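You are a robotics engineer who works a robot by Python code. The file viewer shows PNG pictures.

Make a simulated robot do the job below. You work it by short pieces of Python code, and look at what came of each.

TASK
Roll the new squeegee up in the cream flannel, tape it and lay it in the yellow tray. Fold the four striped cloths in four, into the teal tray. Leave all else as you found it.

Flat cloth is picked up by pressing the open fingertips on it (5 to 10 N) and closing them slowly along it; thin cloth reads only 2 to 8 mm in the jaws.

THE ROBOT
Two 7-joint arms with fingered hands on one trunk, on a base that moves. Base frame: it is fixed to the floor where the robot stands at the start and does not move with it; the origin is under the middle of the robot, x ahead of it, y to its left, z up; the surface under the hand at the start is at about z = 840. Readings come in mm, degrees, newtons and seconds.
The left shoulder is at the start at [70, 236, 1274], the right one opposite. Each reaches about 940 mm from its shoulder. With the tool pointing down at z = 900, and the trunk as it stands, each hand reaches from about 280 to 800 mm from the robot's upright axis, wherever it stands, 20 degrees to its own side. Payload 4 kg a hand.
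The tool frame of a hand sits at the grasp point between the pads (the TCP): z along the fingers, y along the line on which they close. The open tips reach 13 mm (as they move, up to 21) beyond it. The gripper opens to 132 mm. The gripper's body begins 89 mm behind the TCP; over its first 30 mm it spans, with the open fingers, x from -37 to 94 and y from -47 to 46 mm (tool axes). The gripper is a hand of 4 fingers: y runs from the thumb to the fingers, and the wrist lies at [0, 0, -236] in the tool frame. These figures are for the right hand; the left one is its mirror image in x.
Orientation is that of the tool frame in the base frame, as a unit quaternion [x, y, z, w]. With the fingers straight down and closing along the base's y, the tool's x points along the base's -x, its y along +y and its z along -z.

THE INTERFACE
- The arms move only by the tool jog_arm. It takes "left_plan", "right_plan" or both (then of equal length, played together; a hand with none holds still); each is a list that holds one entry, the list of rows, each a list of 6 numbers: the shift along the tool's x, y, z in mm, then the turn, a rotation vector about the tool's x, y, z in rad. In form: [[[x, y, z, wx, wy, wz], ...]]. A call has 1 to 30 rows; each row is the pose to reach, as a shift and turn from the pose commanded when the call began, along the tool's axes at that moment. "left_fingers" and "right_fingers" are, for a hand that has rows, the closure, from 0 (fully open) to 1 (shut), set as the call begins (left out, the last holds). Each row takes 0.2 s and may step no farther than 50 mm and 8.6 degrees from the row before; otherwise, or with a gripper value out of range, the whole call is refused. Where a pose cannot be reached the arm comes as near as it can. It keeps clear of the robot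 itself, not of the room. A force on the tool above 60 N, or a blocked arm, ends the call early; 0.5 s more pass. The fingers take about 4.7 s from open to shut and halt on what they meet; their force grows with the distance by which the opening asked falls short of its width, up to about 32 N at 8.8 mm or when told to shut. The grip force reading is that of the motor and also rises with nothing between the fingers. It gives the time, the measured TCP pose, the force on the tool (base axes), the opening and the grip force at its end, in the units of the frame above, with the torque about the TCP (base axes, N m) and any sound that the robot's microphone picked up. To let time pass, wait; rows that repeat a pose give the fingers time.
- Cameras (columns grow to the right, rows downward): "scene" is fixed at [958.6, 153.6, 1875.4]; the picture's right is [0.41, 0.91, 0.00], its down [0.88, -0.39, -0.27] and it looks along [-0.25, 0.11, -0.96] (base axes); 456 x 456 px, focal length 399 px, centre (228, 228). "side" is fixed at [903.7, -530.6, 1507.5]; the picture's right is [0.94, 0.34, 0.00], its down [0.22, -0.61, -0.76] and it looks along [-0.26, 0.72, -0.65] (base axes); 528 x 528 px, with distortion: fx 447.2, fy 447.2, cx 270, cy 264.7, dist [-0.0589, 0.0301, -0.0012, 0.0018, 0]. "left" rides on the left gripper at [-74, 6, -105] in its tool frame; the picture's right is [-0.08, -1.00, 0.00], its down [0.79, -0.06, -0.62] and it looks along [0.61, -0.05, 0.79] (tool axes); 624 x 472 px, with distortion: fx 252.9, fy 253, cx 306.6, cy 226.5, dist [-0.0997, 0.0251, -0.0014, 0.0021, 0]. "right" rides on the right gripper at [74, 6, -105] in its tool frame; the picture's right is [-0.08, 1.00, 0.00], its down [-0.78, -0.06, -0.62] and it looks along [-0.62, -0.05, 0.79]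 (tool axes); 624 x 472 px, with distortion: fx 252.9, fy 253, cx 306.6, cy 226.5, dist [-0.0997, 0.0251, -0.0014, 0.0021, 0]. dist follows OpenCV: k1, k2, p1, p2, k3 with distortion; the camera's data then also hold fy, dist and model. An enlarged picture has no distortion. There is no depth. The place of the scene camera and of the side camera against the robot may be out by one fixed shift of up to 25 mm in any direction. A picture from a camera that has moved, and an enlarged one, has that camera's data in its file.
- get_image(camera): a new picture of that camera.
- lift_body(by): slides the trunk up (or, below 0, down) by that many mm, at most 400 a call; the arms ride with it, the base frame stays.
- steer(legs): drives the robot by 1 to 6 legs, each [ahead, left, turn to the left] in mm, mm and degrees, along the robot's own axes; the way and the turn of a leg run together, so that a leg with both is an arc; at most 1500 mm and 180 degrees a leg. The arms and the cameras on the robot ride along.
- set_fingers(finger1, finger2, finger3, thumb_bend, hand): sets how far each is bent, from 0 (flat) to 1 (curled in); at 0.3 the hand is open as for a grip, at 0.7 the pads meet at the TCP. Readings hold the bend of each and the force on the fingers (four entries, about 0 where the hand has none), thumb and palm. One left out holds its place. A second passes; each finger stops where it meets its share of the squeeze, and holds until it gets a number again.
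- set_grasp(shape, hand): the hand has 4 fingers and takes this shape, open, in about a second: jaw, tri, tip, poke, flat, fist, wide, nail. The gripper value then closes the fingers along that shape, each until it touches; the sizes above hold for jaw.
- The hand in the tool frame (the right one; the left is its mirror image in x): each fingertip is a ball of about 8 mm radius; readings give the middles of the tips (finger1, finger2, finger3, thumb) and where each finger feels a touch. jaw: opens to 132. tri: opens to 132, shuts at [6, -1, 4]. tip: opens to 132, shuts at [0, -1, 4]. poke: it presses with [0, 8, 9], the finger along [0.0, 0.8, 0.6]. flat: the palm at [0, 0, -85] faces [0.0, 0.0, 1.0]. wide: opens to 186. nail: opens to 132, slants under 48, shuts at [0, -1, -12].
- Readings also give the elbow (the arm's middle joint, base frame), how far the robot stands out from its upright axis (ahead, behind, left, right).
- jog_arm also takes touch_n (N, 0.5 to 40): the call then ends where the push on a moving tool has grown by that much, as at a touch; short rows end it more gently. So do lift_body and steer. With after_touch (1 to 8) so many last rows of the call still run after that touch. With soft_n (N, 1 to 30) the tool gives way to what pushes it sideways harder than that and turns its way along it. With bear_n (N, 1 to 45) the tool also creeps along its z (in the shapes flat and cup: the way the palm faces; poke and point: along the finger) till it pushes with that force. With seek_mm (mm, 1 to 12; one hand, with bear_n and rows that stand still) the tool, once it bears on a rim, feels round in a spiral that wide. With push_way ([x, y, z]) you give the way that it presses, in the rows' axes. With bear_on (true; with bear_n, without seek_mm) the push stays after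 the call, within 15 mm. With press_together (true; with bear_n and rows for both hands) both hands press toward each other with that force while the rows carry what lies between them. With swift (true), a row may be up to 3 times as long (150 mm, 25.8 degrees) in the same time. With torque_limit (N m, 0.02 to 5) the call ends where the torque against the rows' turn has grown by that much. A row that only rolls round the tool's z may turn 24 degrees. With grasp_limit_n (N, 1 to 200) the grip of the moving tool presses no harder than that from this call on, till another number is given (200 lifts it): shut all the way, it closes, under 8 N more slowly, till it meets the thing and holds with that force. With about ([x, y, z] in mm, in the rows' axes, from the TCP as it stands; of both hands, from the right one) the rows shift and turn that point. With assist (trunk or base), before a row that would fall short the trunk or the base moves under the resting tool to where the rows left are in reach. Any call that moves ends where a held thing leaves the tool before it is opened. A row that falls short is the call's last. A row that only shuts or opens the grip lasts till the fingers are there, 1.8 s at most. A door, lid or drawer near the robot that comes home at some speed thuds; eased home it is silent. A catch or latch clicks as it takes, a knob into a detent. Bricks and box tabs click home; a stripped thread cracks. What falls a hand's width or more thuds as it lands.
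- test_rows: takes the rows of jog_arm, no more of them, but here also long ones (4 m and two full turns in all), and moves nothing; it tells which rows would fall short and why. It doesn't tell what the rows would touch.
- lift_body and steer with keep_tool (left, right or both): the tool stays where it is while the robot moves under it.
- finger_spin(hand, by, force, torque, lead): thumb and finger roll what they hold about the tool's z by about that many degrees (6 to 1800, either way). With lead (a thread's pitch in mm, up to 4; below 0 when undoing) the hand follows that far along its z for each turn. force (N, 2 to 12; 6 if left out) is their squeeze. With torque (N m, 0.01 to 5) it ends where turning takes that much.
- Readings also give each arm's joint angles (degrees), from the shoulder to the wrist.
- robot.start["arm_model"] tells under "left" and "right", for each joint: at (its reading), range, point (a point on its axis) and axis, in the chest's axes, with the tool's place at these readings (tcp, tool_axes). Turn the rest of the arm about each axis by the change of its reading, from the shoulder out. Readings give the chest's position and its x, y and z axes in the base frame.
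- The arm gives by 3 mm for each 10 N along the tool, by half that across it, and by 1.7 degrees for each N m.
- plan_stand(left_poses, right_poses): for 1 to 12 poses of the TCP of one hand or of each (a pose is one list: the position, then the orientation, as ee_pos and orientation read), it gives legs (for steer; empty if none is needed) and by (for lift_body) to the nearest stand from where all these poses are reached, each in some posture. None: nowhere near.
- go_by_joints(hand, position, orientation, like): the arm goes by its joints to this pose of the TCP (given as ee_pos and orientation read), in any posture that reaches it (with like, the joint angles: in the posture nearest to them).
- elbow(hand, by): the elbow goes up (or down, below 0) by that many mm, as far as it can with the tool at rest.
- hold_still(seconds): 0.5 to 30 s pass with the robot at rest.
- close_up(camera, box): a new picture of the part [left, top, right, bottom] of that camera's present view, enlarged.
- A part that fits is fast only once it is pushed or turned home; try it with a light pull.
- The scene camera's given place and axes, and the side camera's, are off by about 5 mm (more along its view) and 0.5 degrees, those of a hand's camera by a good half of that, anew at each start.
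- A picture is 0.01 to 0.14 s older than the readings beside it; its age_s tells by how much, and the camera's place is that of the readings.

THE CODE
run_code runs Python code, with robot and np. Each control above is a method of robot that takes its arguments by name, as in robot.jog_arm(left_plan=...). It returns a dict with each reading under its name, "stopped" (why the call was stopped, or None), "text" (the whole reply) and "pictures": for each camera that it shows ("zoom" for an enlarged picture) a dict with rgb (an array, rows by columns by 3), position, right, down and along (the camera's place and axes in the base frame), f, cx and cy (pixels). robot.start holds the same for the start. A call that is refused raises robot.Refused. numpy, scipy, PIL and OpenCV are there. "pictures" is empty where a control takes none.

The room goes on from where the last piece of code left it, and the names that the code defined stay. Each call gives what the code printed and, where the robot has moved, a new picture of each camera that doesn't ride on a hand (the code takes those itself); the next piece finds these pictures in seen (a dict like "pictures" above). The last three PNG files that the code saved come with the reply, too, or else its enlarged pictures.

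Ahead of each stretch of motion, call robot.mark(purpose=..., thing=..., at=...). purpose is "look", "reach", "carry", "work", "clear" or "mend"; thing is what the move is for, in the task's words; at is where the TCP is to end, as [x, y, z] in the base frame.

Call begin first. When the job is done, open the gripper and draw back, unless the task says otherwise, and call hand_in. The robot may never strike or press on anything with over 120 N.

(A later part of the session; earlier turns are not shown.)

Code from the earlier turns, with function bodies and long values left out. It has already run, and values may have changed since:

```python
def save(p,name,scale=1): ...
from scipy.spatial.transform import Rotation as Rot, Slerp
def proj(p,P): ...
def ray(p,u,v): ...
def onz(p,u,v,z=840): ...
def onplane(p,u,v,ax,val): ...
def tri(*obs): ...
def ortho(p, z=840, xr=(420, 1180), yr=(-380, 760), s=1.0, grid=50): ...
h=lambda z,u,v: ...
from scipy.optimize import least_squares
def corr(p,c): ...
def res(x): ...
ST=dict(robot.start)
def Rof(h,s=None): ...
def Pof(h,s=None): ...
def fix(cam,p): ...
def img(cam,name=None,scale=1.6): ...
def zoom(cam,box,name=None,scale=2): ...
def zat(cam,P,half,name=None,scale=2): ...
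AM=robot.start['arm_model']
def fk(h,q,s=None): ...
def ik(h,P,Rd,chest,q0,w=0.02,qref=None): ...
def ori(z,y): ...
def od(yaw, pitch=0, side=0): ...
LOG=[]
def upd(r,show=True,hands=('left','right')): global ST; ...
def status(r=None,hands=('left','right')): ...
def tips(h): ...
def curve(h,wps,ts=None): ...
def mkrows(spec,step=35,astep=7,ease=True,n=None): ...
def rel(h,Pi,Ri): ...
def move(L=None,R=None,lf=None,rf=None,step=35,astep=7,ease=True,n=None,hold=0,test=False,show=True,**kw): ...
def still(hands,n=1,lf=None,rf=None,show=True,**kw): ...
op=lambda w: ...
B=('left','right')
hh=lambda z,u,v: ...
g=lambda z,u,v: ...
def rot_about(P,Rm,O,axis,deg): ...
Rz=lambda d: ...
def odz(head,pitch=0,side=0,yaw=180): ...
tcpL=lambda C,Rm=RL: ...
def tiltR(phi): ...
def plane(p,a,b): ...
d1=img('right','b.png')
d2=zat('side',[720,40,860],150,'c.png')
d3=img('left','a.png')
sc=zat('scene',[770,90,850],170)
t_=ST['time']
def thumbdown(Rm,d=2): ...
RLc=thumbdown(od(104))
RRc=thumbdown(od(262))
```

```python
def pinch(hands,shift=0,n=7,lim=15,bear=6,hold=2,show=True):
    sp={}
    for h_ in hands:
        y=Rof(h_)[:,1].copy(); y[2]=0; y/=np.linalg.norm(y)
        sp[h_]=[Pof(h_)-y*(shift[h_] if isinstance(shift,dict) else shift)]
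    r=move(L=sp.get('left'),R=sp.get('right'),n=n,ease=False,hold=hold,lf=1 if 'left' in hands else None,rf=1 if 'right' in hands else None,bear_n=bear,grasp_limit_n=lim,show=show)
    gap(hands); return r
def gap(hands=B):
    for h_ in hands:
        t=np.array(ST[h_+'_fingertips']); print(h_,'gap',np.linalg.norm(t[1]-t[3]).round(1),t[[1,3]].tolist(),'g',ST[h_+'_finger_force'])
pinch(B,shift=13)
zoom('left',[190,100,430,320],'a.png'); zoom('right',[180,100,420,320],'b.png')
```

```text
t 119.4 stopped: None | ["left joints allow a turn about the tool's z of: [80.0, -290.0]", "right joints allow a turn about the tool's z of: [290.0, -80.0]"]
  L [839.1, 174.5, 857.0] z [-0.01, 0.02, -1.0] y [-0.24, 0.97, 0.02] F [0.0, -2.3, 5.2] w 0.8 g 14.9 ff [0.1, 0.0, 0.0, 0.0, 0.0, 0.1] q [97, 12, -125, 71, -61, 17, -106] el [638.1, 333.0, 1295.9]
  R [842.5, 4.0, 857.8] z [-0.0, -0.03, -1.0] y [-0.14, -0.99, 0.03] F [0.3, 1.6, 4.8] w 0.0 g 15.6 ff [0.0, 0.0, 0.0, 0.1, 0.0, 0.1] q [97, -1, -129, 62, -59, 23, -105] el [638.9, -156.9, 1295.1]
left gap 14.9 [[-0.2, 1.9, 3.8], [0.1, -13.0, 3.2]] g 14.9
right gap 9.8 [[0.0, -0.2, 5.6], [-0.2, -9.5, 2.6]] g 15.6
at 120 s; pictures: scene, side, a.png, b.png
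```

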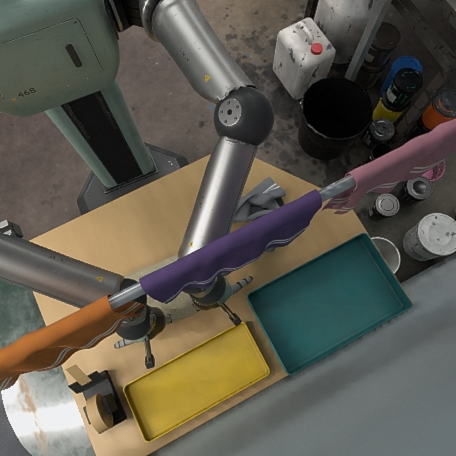

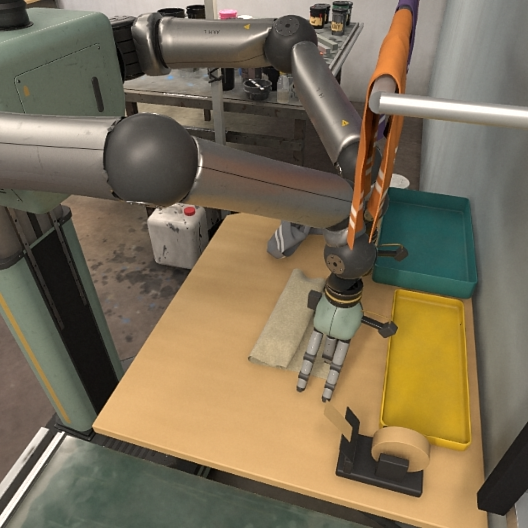

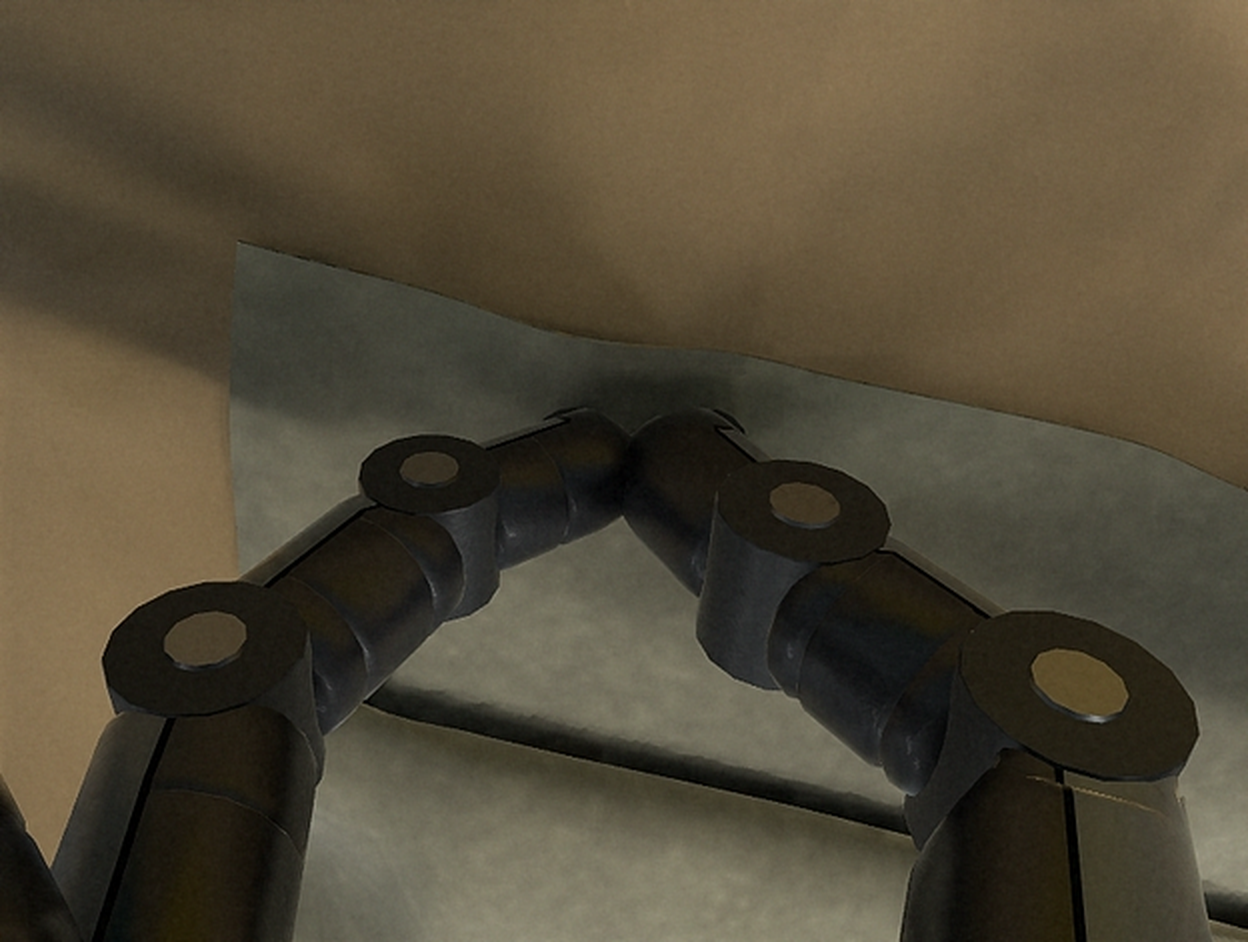

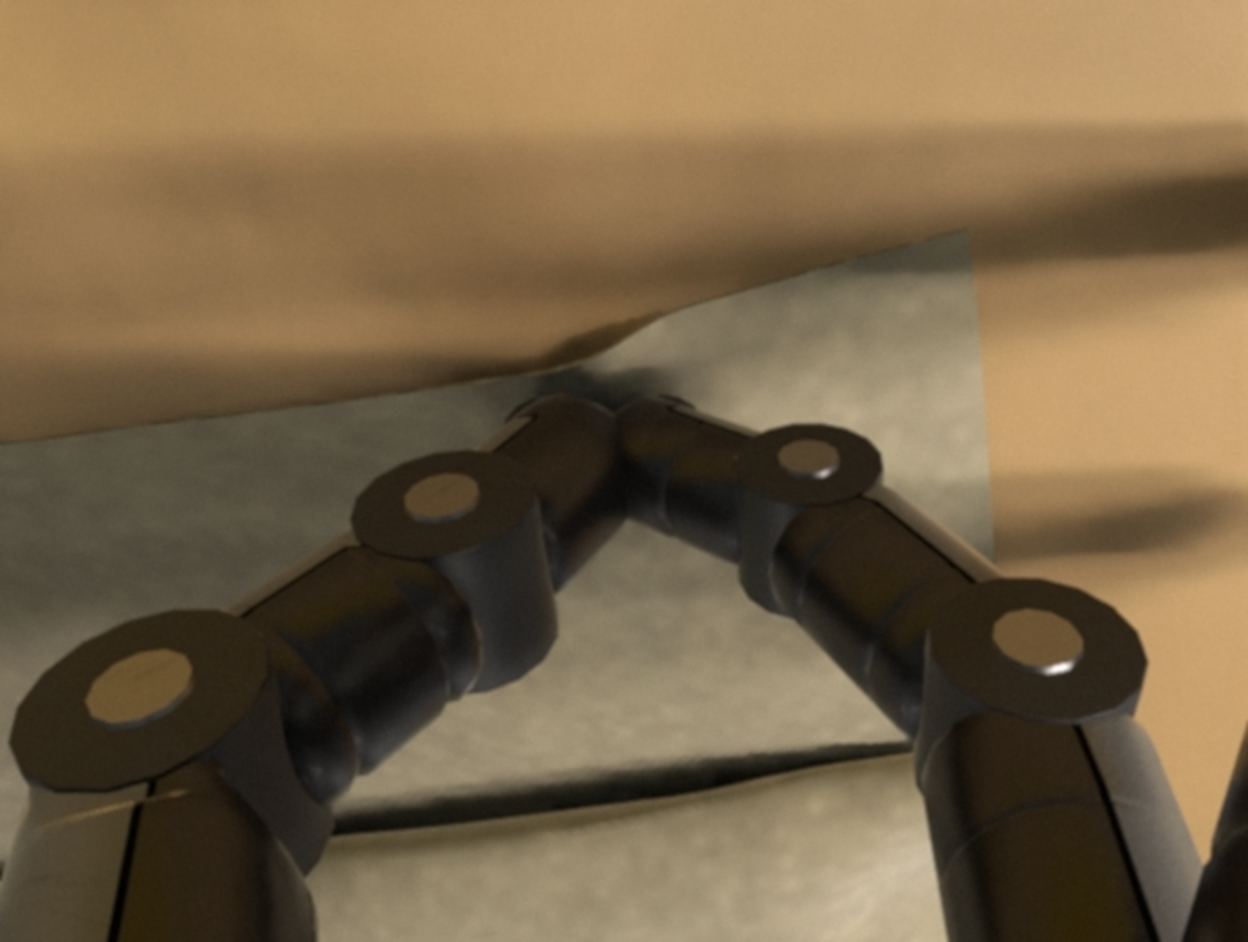

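```python
for r in LOG:
    for h_ in B:
        F=np.array(r.get(h_+'_mean force') or r[h_+'_contact_force'])
        if F[2]>3.5 and r[h_+'_ee_pos'][2]<862:
            Rm=Rof(h_,r); M=np.array(r[h_+'_moment']); Fc=np.array(r[h_+'_contact_force'])
            T=Pof(h_,r)+np.array(r[h_+'_fingertips'])@Rm.T
            Mx=(Rm.T@M)[0]
            print(r['time'],h_,r[h_+'_shape'],'w',r[h_+'_gripper_width'],'Fz',Fc[2],'y of load',round(-1000*Mx/Fc[2]),'ball z',T[:,2].round(1),'tilt',round(np.degrees(np.arcsin(Rm[2,1])),1),r.get(h_+'_touch'))
```

```text
23.3 left jaw w 27.7 Fz 5.2 y of load -12 ball z [850.9 850.  850.6 852.4] tilt -0.2 None
23.3 right jaw w 26.4 Fz 9.0 y of load 7 ball z [850.5 851.6 850.2 851.5] tilt -0.1 None
25.4 left jaw w 0.0 Fz 7.2 y of load -7 ball z [854.9 850.4 854.5 855.5] tilt -0.1 None
25.4 right jaw w 0.0 Fz 4.1 y of load 12 ball z [853.5 850.2 852.9 852.3] tilt -0.2 [None, [3.7, 5.8, 14.2], None, None]
33.1 left jaw w 37.0 Fz 7.8 y of load -29 ball z [854.3 852.9 854.  853. ] tilt 3.6 None
35.4 left jaw w 0.0 Fz 8.1 y of load 5 ball z [855.6 850.9 855.5 853.6] tilt 3.9 None
53.5 left tip w 26.2 Fz 6.8 y of load -27 ball z [871.2 851.6 867.7 852.3] tilt 1.2 [None, None, None, [5.8, -25.2, 14.0]]
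62.7 left tip w 0.0 Fz 5.9 y of load -1 ball z [855.  850.6 855.1 852.8] tilt 1.4 None
78.0 left tip w 22.2 Fz 5.3 y of load -17 ball z [872.6 853.1 872.2 853. ] tilt 1.5 None
78.0 right tip w 23.2 Fz 6.7 y of load -24 ball z [873.7 852.4 870.6 852.3] tilt 2.0 None
81.5 left tip w 0.0 Fz 4.8 y of load 8 ball z [856.3 850.8 857.6 853.5] tilt 2.0 None
81.5 right tip w 0.0 Fz 6.6 y of load -1 ball z [855.9 851.7 855.9 852.4] tilt 2.3 None
117.1 left tip w 35.9 Fz 6.3 y of load -29 ball z [871.8 852.9 872.2 853.4] tilt 1.4 None
117.1 right tip w 35.0 Fz 5.6 y of load -28 ball z [872.6 853.6 872.1 853.9] tilt 1.9 None
119.4 left tip w 0.8 Fz 5.2 y of load -22 ball z [871.1 853.2 872.  853.5] tilt 1.4 None
119.4 right tip w 0.0 Fz 4.8 y of load -13 ball z [867.9 852.2 867.2 854.9] tilt 2.0 None
at 120 s; pictures: none, as the robot has not moved
```

```python
def loady(h_):
    Rm=Rof(h_); M=np.array(ST[h_+'_moment'])-M0[h_]; Fz=ST[h_+'_contact_force'][2]-F0[h_][2]
    return -1000*(Rm.T@M)[0]/max(Fz,1)
M0={h_:np.zeros(3) for h_ in B}; F0={h_:np.zeros(3) for h_ in B}
def tare(hands=B):
    for h_ in hands: M0[h_]=np.array(ST[h_+'_moment']); F0[h_]=np.array(ST[h_+'_contact_force'])
def press(hands,bear=8,tries=2,tol=0.55):
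    still(hands,n=4,bear_n=bear,show=False)
    for k in range(tries+1):
        sp={}; need=False
        for h_ in hands:
            half=ST[h_+'_gripper_width']/2+8; ly=loady(h_); print(h_,'Fz',ST[h_+'_contact_force'][2],'load y',round(ly),'of',round(half),'z',Pof(h_)[2],'balls',tips(h_)[:,2].round(1))
            d=0
            if abs(ly)>tol*half: d=np.sign(ly)*np.degrees(1.0/(2*half)); need=True
            sp[h_]=[(Pof(h_),thumbdown(Rof(h_),d))]
        if not need or k==tries: break
        move(L=sp.get('left'),R=sp.get('right'),n=1,ease=False,hold=2,bear_n=bear,show=False)
robot.mark(purpose='mend',thing='the cream flannel',at=[841,-8,857])
RLc=thumbdown(od(104),-0.5); RRc=thumbdown(od(262),-0.5)
move(L=[([837,180,866],RLc),([835.5,186,863],RLc)],R=[([842,-2,866],RRc),([841,-7.5,863],RRc)],lf=op(37),rf=op(37),n=7,show=False)
tare()
move(L=[([835.5,186,858],RLc)],R=[([841,-7.5,858],RRc)],n=1,ease=False,show=False)
press(B)
```

```text
left Fz 8.7 load y 9 of 27 z 856.8 balls [866.1 850.9 867.8 853.7]
right Fz 8.4 load y 11 of 27 z 856.9 balls [865.5 851.6 866.7 853.3]
at 123 s; pictures: scene, side
```

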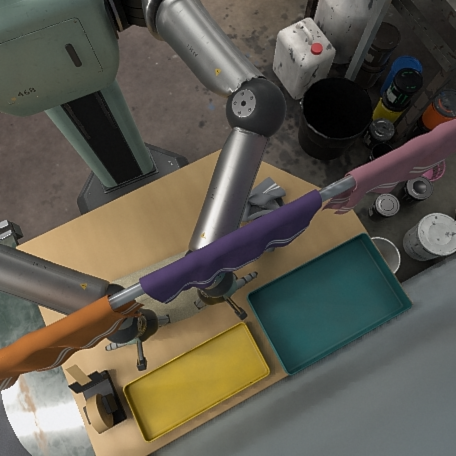

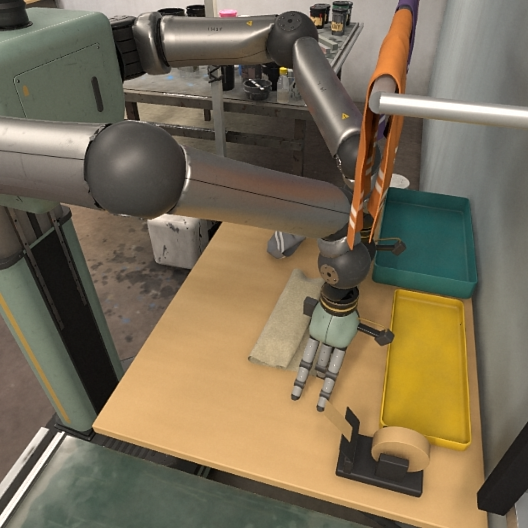

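```python
pinch(B,shift=13,bear=8)
zoom('left',[190,100,430,320],'a.png'); zoom('right',[180,100,420,320],'b.png')
```

```text
t 125.4 stopped: None | ["left joints allow a turn about the tool's z of: [80.0, -290.0]", "right joints allow a turn about the tool's z of: [300.0, -80.0]"]
  L [838.9, 173.3, 856.7] z [0.01, -0.02, -1.0] y [-0.25, 0.97, -0.02] F [-0.3, -0.4, 7.3] w 4.4 g 0.0 ff [0.0, 0.1, 0.0, 0.0, 0.1, 0.0] q [97, 15, -124, 73, -59, 15, -105] el [635.9, 347.1, 1294.9]
  R [842.5, 6.2, 857.2] z [0.0, 0.01, -1.0] y [-0.14, -0.99, -0.01] F [-0.1, 0.2, 8.3] w 1.5 g 0.1 ff [0.0, 0.0, 0.1, 0.0, 0.1, 0.1] q [97, 2, -128, 64, -57, 22, -105] el [640.0, -171.9, 1295.1]
left gap 20.6 [[0.2, 5.3, 4.9], [-1.0, -15.2, 3.3]] g 0.0
right gap 19.0 [[-0.3, 5.3, 5.1], [0.2, -13.6, 3.1]] g 0.1
at 126 s; pictures: scene, side, a.png, b.png
```

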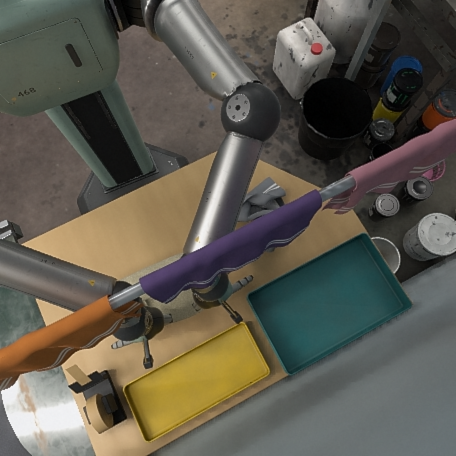

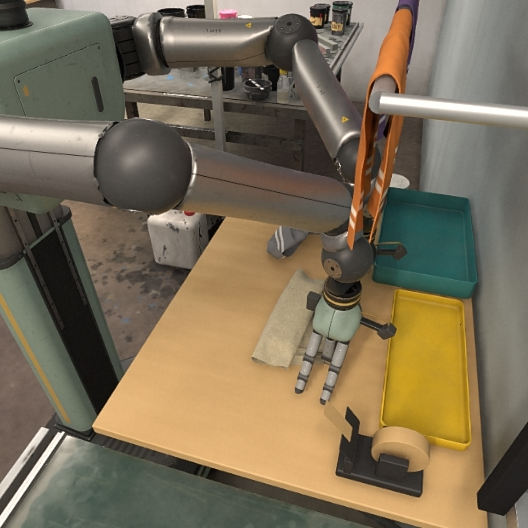

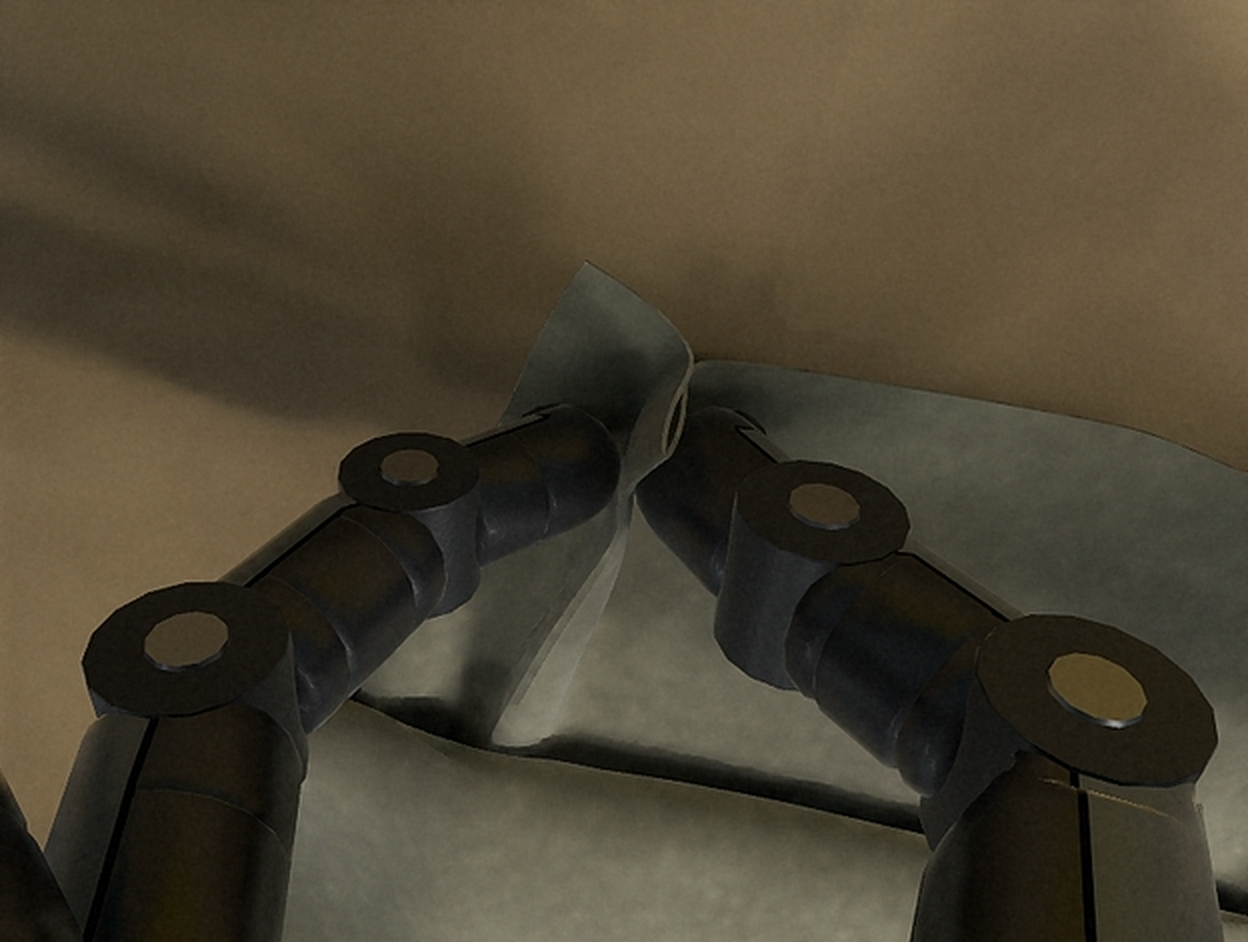

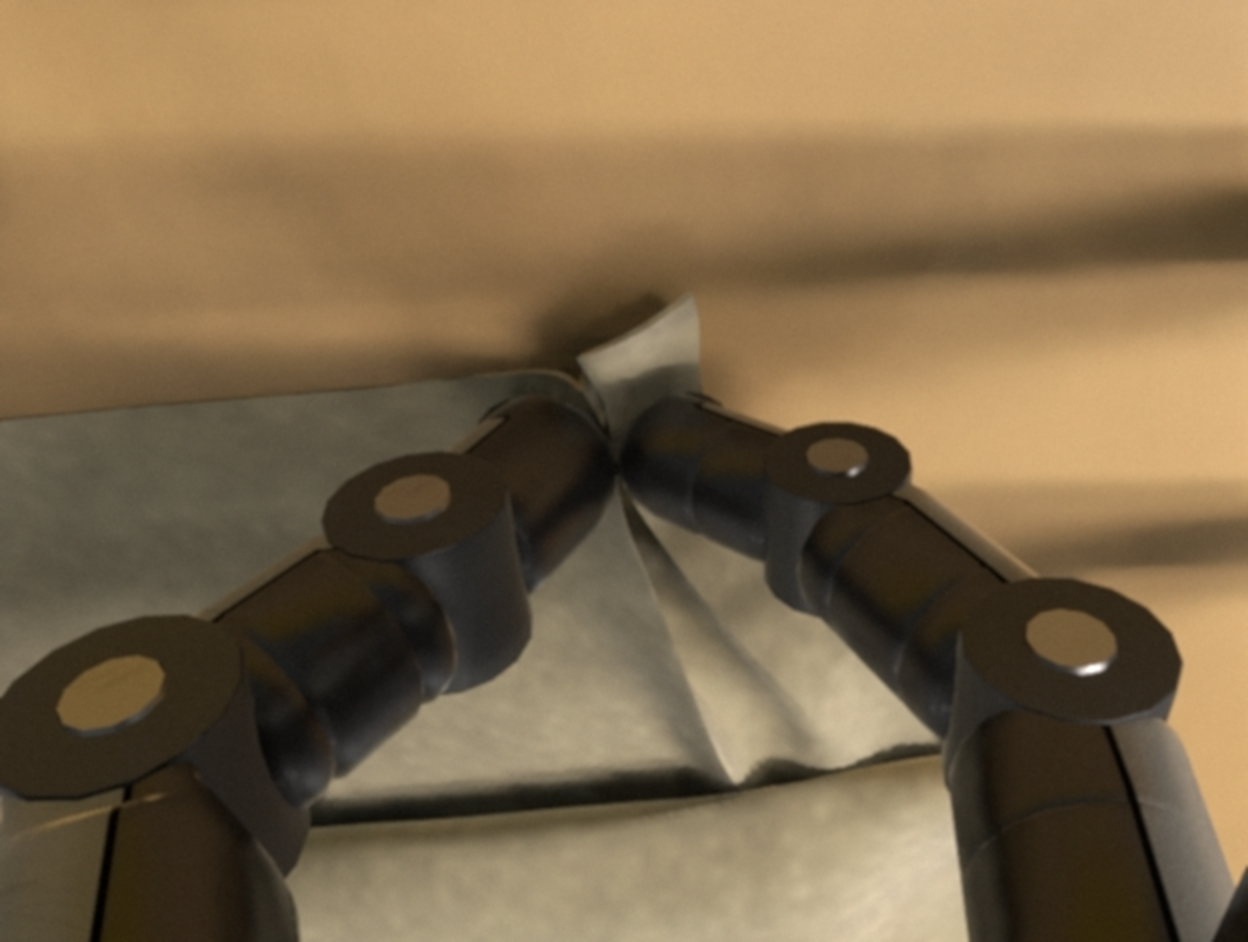

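```python
robot.mark(purpose='work',thing='the cream flannel',at=[731,6,884])
still(B,n=2,show=False); gap()
pit=lambda Rm,d: Rot.from_rotvec([0,-np.radians(d),0]).as_matrix()@Rm
arc=[(833,880,4),(812,903,13),(780,913,24)]
move(L=[([x-1,173,z],pit(RLc,a)) for x,z,a in arc],R=[([x,6,z],pit(RRc,a)) for x,z,a in arc],step=12,astep=5)
gap()
img('left','a.png'); img('right','b.png'); zat('side',[770,60,880],150,'c.png')
```

```text
left gap 18.1 [[0.1, 2.7, 5.4], [-1.0, -15.2, 3.3]] g 14.9
right gap 16.8 [[0.5, 3.0, 5.4], [0.2, -13.6, 3.1]] g 15.6
t 128.8 stopped: None | ["left joints allow a turn about the tool's z of: [90.0, -260.0]", "right joints allow a turn about the tool's z of: [260.0, -100.0]"]
  L [779.2, 173.5, 909.8] z [0.4, -0.0, -0.91] y [-0.22, 0.97, -0.1] F [-0.2, -0.2, 0.4] w 0.9 g 15.4 ff [0.0, 0.1, 0.1, 0.1, 0.0, 0.0] q [105, 27, -122, 113, -58, -22, -84] el [608.8, 417.8, 1338.0]
  R [779.9, 4.8, 909.8] z [0.4, 0.01, -0.92] y [-0.12, -0.99, -0.06] F [-0.3, 0.7, 0.0] w 0.0 g 14.8 ff [0.0, 0.1, 0.0, 0.0, 0.0, 0.1] q [106, 12, -123, 107, -58, -17, -80] el [628.9, -234.1, 1353.0]
left gap 17.0 [[0.1, 2.7, 5.4], [0.1, -14.1, 2.9]] g 15.4
right gap 17.4 [[-0.4, 3.7, 5.3], [0.2, -13.6, 3.1]] g 14.8
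at 129 s; pictures: scene, side, a.png, b.png, c.png
```

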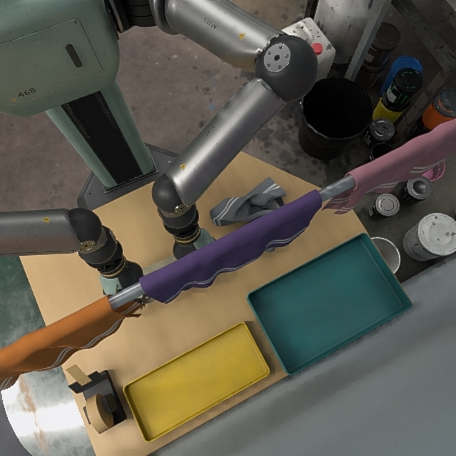

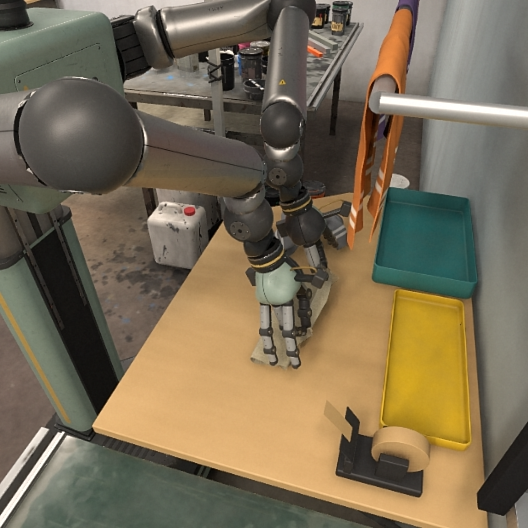

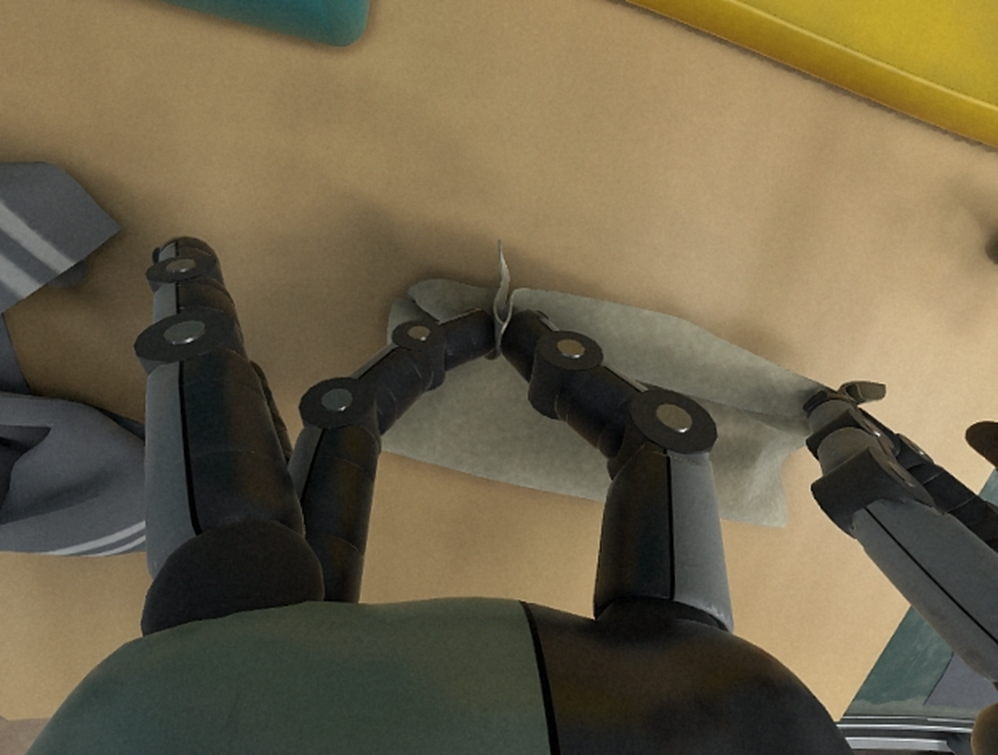

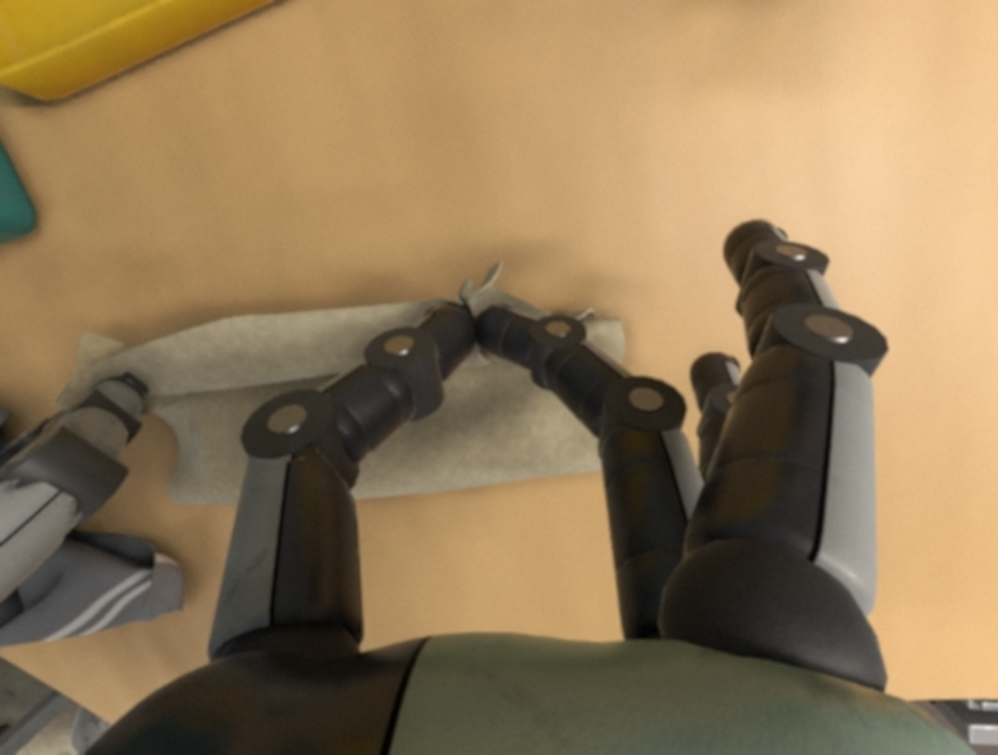

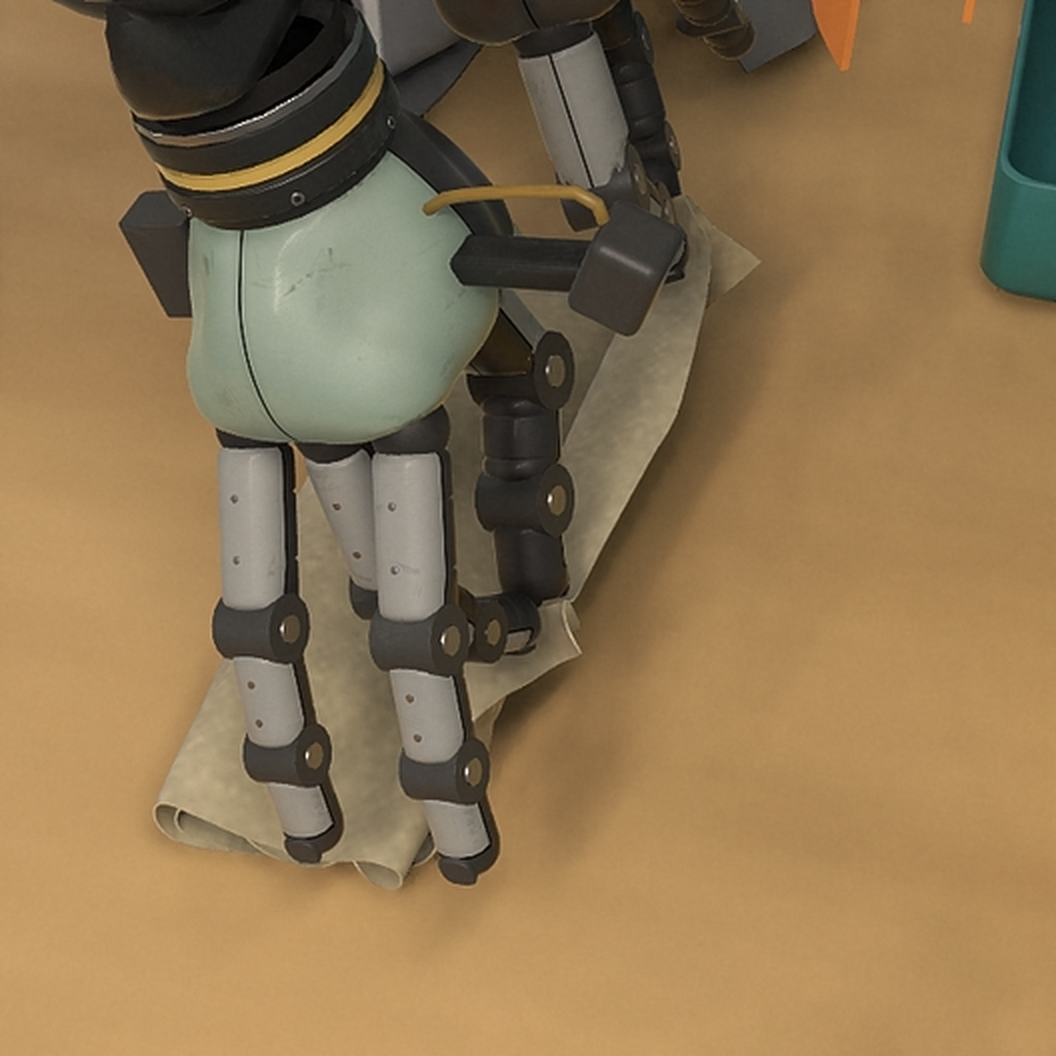

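```python
RL2=od(96);RR2=od(266)
for a in (60,75):
    move(L=[([755,173,908],pit(od(100),42)),([730,173,892],pit(RL2,a))],R=[([756,6,908],pit(od(264),42)),([731,6,892],pit(RR2,a))],step=12,astep=5,test=True)
    for h_,P,Rm in(('left',[730,173,892],pit(RL2,a)),('right',[731,6,892],pit(RR2,a))):
        q,e,Pj=ik(h_,np.array(P),Rm,np.array(ST['chest position']),ST[h_+'_joint angles']); print(q.round(),e,Pj[3].round(),Pj[4].round())
```

```text
rows 9 left hand would fall short: row 7, 8, 9 (row 7: the arm would meet the other arm; short by 9.0 mm and 6.0 degrees; another posture of the arm reaches the last pose; with assist the robot looks for a place from which the rows are in reach)
right hand would fall short: row 9 (row 9: joint 2, 3, 5 at its end (1 is at the shoulder); short by 4.0 mm and 2.0 degrees; another posture of the arm reaches the last pose; with assist the robot looks for a place from which the rows are in reach)
left fingertips at the last pose, as now bent (base frame): [[736.0, 265.0, 905.0], [734.0, 176.0, 889.0], [714.0, 258.0, 865.0], [733.0, 160.0, 892.0]]
right fingertips at the last pose, as now bent (base frame): [[743.0, -74.0, 906.0], [736.0, 2.0, 890.0], [720.0, -70.0, 866.0], [734.0, 19.0, 892.0]]
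[  77.   33. -119.  126.  -51.  -89.  -99.] 0.023175890596180405 [ 589.  449. 1192.] [ 562.  193. 1076.]
[ 101.  -21. -145.  116.  -82.  -52.  -21.] 15.336563417378875 [ 610.  -46. 1311.] [ 513.   62. 1069.]
rows 12 left hand would fall short: row 8, 9, 10, 11, 12 (row 8: joint 3, 5 at its end (1 is at the shoulder); short by 4.0 mm and 4.0 degrees; another posture of the arm reaches the last pose; with assist the robot looks for a place from which the rows are in reach)
right hand would fall short: row 9, 10, 11, 12 (row 9: joint 2, 3, 5 at its end (1 is at the shoulder); short by 7.0 mm and 6.0 degrees; another posture of the arm reaches the last pose; with assist the robot looks for a place from which the rows are in reach)
left fingertips at the last pose, as now bent (base frame): [[733.0, 265.0, 906.0], [735.0, 176.0, 891.0], [722.0, 258.0, 861.0], [733.0, 160.0, 893.0]]
right fingertips at the last pose, as now bent (base frame): [[740.0, -73.0, 908.0], [736.0, 2.0, 891.0], [727.0, -70.0, 864.0], [735.0, 19.0, 892.0]]
[  79.   22. -134.  120.  -47. -107.  -87.] 0.011992034688754188 [ 613.  392. 1188.] [ 543.  177. 1020.]
[  71.   16. -123.  114.  -43. -107. -103.] 0.015094564973199252 [ 611. -257. 1146.] [ 544.  -15. 1017.]
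at 129 s; pictures: scene, side
```

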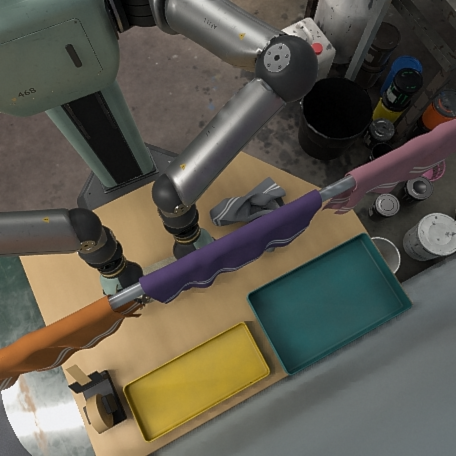

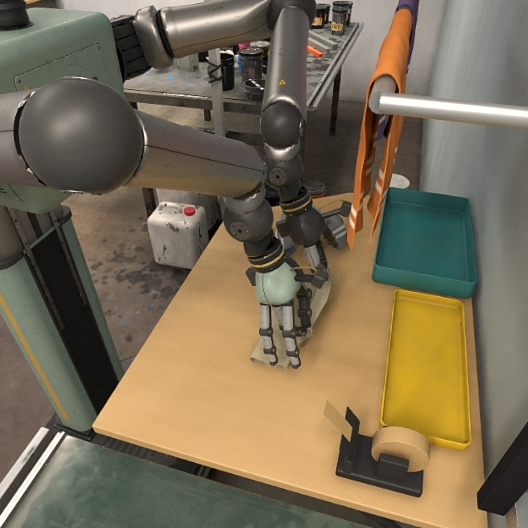

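```python
upd(robot.lift_body(by=-140,keep_tool='both')); print(ST['chest position'])
for a in (55,65,75):
    move(L=[([755,173,908],pit(od(100),42)),([730,173,892],pit(RL2,a))],R=[([756,6,908],pit(od(264),42)),([731,6,892],pit(RR2,a))],step=12,astep=5,test=True)
```

```text
t 131.3 stopped: None | []
  L [778.8, 174.3, 910.6] z [0.4, -0.01, -0.92] y [-0.21, 0.97, -0.1] F [-0.5, -0.6, -0.1] w 0.9 g 14.9 ff [0.1, 0.0, 0.0, 0.0, 0.0, 0.0] q [120, 30, -115, 118, -68, -5, -81] el [571.9, 434.1, 1282.0]
  R [780.3, 5.5, 910.8] z [0.4, 0.01, -0.92] y [-0.12, -0.99, -0.06] F [0.0, 0.5, 0.4] w 0.0 g 15.0 ff [0.1, 0.0, 0.0, 0.1, 0.0, 0.1] q [121, 16, -115, 111, -66, -2, -79] el [592.0, -254.9, 1300.1]
[227.5, 49.0, 1134.6]
rows 8 left hand would fall short: row 7, 8 (row 7: the arm would meet the other arm; short by 6.0 mm and 2.0 degrees; another posture of the arm reaches the last pose; with assist the robot looks for a place from which the rows are in reach)
left fingertips at the last pose, as now bent (base frame): [[737.0, 264.0, 903.0], [734.0, 175.0, 888.0], [711.0, 259.0, 866.0], [733.0, 159.0, 891.0]]
right fingertips at the last pose, as now bent (base frame): [[744.0, -74.0, 903.0], [735.0, 1.0, 888.0], [717.0, -71.0, 866.0], [734.0, 18.0, 890.0]]
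rows 10 left hand would fall short: row 7, 8, 9, 10 (row 7: the arm would meet the other arm; short by 4.0 mm and 3.0 degrees; another posture of the arm reaches the last pose; with assist the robot looks for a place from which the rows are in reach)
right hand would fall short: row 9, 10 (row 9: the arm would meet the robot's body; short by 5.0 mm and 3.0 degrees; another posture of the arm reaches the last pose; with assist the robot looks for a place from which the rows are in reach)
left fingertips at the last pose, as now bent (base frame): [[735.0, 264.0, 904.0], [735.0, 175.0, 889.0], [716.0, 259.0, 863.0], [733.0, 159.0, 891.0]]
right fingertips at the last pose, as now bent (base frame): [[742.0, -74.0, 906.0], [735.0, 1.0, 889.0], [722.0, -71.0, 864.0], [734.0, 18.0, 891.0]]
rows 12 left hand would fall short: row 7, 8, 9, 10, 11, 12 (row 7: the arm would meet the other arm; short by 3.0 mm and 3.0 degrees; another posture of the arm reaches the last pose; with assist the robot looks for a place from which the rows are in reach)
right hand would fall short: row 10, 11, 12 (row 10: joint 2, 5 at its end (1 is at the shoulder); short by 6.0 mm and 6.0 degrees; another posture of the arm reaches the last pose; with assist the robot looks for a place from which the rows are in reach)
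left fingertips at the last pose, as now bent (base frame): [[733.0, 264.0, 905.0], [735.0, 175.0, 890.0], [721.0, 259.0, 861.0], [733.0, 159.0, 892.0]]
right fingertips at the last pose, as now bent (base frame): [[739.0, -74.0, 907.0], [736.0, 1.0, 890.0], [726.0, -71.0, 863.0], [734.0, 18.0, 891.0]]
at 131 s; pictures: scene, side
```

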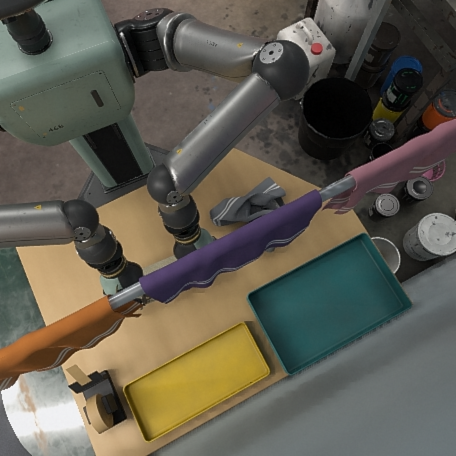

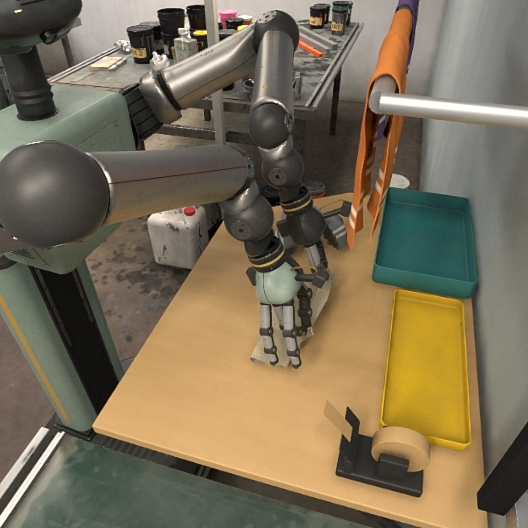

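```python
def ike(h,P,Rd,chest,q0,ez):
    m=AM[h]; lo=np.array(m['range'])[:,0]+2; hi=np.array(m['range'])[:,1]-2
    def f(q):
        p,R_,Pj=fk(h,q); return np.r_[p+chest-P, 300*Rot.from_matrix(R_@Rd.T).as_rotvec(), 0.3*(Pj[3][2]+chest[2]-ez)]
    r=least_squares(f,np.clip(q0,lo+.1,hi-.1),bounds=(lo,hi),max_nfev=100)
    return r.x,np.linalg.norm(r.fun[:6]),fk(h,r.x)[2]+chest
ch=np.array(ST['chest position'])
for h_,P,Rm in(('left',Pof('left'),Rof('left')),('left',[730,173,892],pit(RL2,65)),('right',Pof('right'),Rof('right')),('right',[731,6,892],pit(RR2,65))):
    q=np.array(ST[h_+'_joint angles'])
    for ez in(1280,1230,1180,1130,1080,1030):
        q,e,Pj=ike(h_,np.array(P),Rm,ch,q,ez); print(h_,ez,q.round(),round(e,1),Pj[3].round())
    print()
```

```text
left 1280 [ 120.   30. -115.  117.  -68.   -5.  -82.] 0.0 [ 572.  434. 1280.]
left 1230 [ 109.   33. -101.  116.  -79.   -9.  -85.] 0.0 [ 585.  448. 1230.]
left 1180 [104.  34. -96. 115. -82. -11. -86.] 4.0 [ 588.  453. 1209.]
left 1130 [103.  35. -95. 115. -82. -13. -87.] 9.8 [ 587.  458. 1200.]
left 1080 [101.  36. -93. 115. -82. -14. -88.] 15.9 [ 586.  464. 1191.]
left 1030 [ 99.  37. -91. 115. -82. -15. -90.] 22.2 [ 584.  469. 1181.]

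left 1280 [ 126.  -21. -145.  141.  -82.  -49.   -4.] 15.0 [ 564.  144. 1305.]
left 1230 [ 126.  -21. -145.  140.  -82.  -49.   -4.] 15.6 [ 564.  142. 1302.]
left 1180 [ 126.  -21. -145.  140.  -82.  -48.   -4.] 16.8 [ 565.  142. 1300.]
left 1130 [ 125.  -21. -145.  139.  -82.  -48.   -5.] 18.5 [ 567.  142. 1298.]
left 1080 [ 125.  -21. -145.  138.  -82.  -48.   -5.] 20.6 [ 568.  142. 1295.]
left 1030 [ 124.  -21. -145.  138.  -82.  -48.   -5.] 23.0 [ 569.  142. 1293.]

right 1280 [ 117.   17. -111.  109.  -70.   -3.  -81.] 0.0 [ 601. -261. 1280.]
right 1230 [107.  19. -98. 108. -81.  -9. -84.] 0.0 [ 617. -274. 1230.]
right 1180 [105.  20. -97. 108. -82. -11. -85.] 5.1 [ 618. -279. 1220.]
right 1130 [104.  21. -96. 108. -82. -12. -86.] 10.7 [ 619. -284. 1212.]
right 1080 [102.  22. -94. 108. -82. -13. -87.] 16.5 [ 619. -289. 1203.]
right 1030 [100.  23. -93. 108. -82. -14. -88.] 22.6 [ 619. -295. 1194.]

right 1280 [ 125.  -21. -135.  132.  -82.  -42.  -16.] 15.8 [ 563.  -43. 1301.]
right 1230 [ 125.  -21. -136.  131.  -82.  -43.  -16.] 16.7 [ 565.  -43. 1297.]
right 1180 [ 124.  -21. -136.  131.  -82.  -43.  -16.] 18.5 [ 567.  -43. 1293.]
right 1130 [ 123.  -21. -137.  130.  -82.  -44.  -17.] 20.9 [ 570.  -43. 1290.]
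right 1080 [ 122.  -21. -137.  130.  -82.  -45.  -17.] 23.8 [ 572.  -43. 1286.]
right 1030 [ 121.  -21. -138.  129.  -82.  -45.  -17.] 27.1 [ 574.  -44. 1281.]
at 131 s; pictures: none, as the robot has not moved
```

```python
Lp=[([756,173,906],pit(od(101),37)),([733,173,888],pit(od(98),46))]; Rp=[([757,5,906],pit(od(263),37)),([733,5,888],pit(od(265),46))]
r=move(L=Lp,R=Rp,step=12,astep=5,test=True)
if 'every row' in r['text']:
    move(L=Lp,R=Rp,step=10,astep=4); gap()
    img('left','a.png'); img('right','b.png'); zat('side',[740,60,880],150,'c.png')
```

```text
rows 7 every row is in reach
left fingertips at the last pose, as now bent (base frame): [[740.0, 264.0, 896.0], [737.0, 175.0, 884.0], [708.0, 258.0, 863.0], [737.0, 159.0, 886.0]]
right fingertips at the last pose, as now bent (base frame): [[747.0, -76.0, 896.0], [736.0, 0.0, 884.0], [714.0, -71.0, 864.0], [736.0, 17.0, 886.0]]
t 133.4 stopped: None | ["left joints allow a turn about the tool's z of: [120.0, -220.0]", "right joints allow a turn about the tool's z of: [220.0, -130.0]"]
  L [733.0, 172.8, 887.5] z [0.72, 0.0, -0.69] y [-0.1, 0.99, -0.1] F [-0.5, -0.1, 0.1] w 0.9 g 14.8 ff [0.0, 0.0, 0.0, 0.0, 0.0, 0.0] q [121, 18, -125, 139, -73, -39, -53] el [591.1, 369.0, 1295.1]
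  R [732.4, 4.4, 887.7] z [0.72, -0.0, -0.69] y [-0.06, -1.0, -0.06] F [0.2, 0.4, 0.4] w 0.0 g 15.1 ff [0.1, 0.0, 0.0, 0.0, 0.0, 0.0] q [124, 1, -123, 131, -72, -31, -46] el [591.0, -168.0, 1313.9]
left gap 17.0 [[0.1, 2.7, 5.4], [0.1, -14.1, 2.9]] g 14.8
right gap 17.4 [[-0.4, 3.7, 5.3], [0.2, -13.6, 3.1]] g 15.1
at 133 s; pictures: scene, side, a.png, b.png, c.png
```

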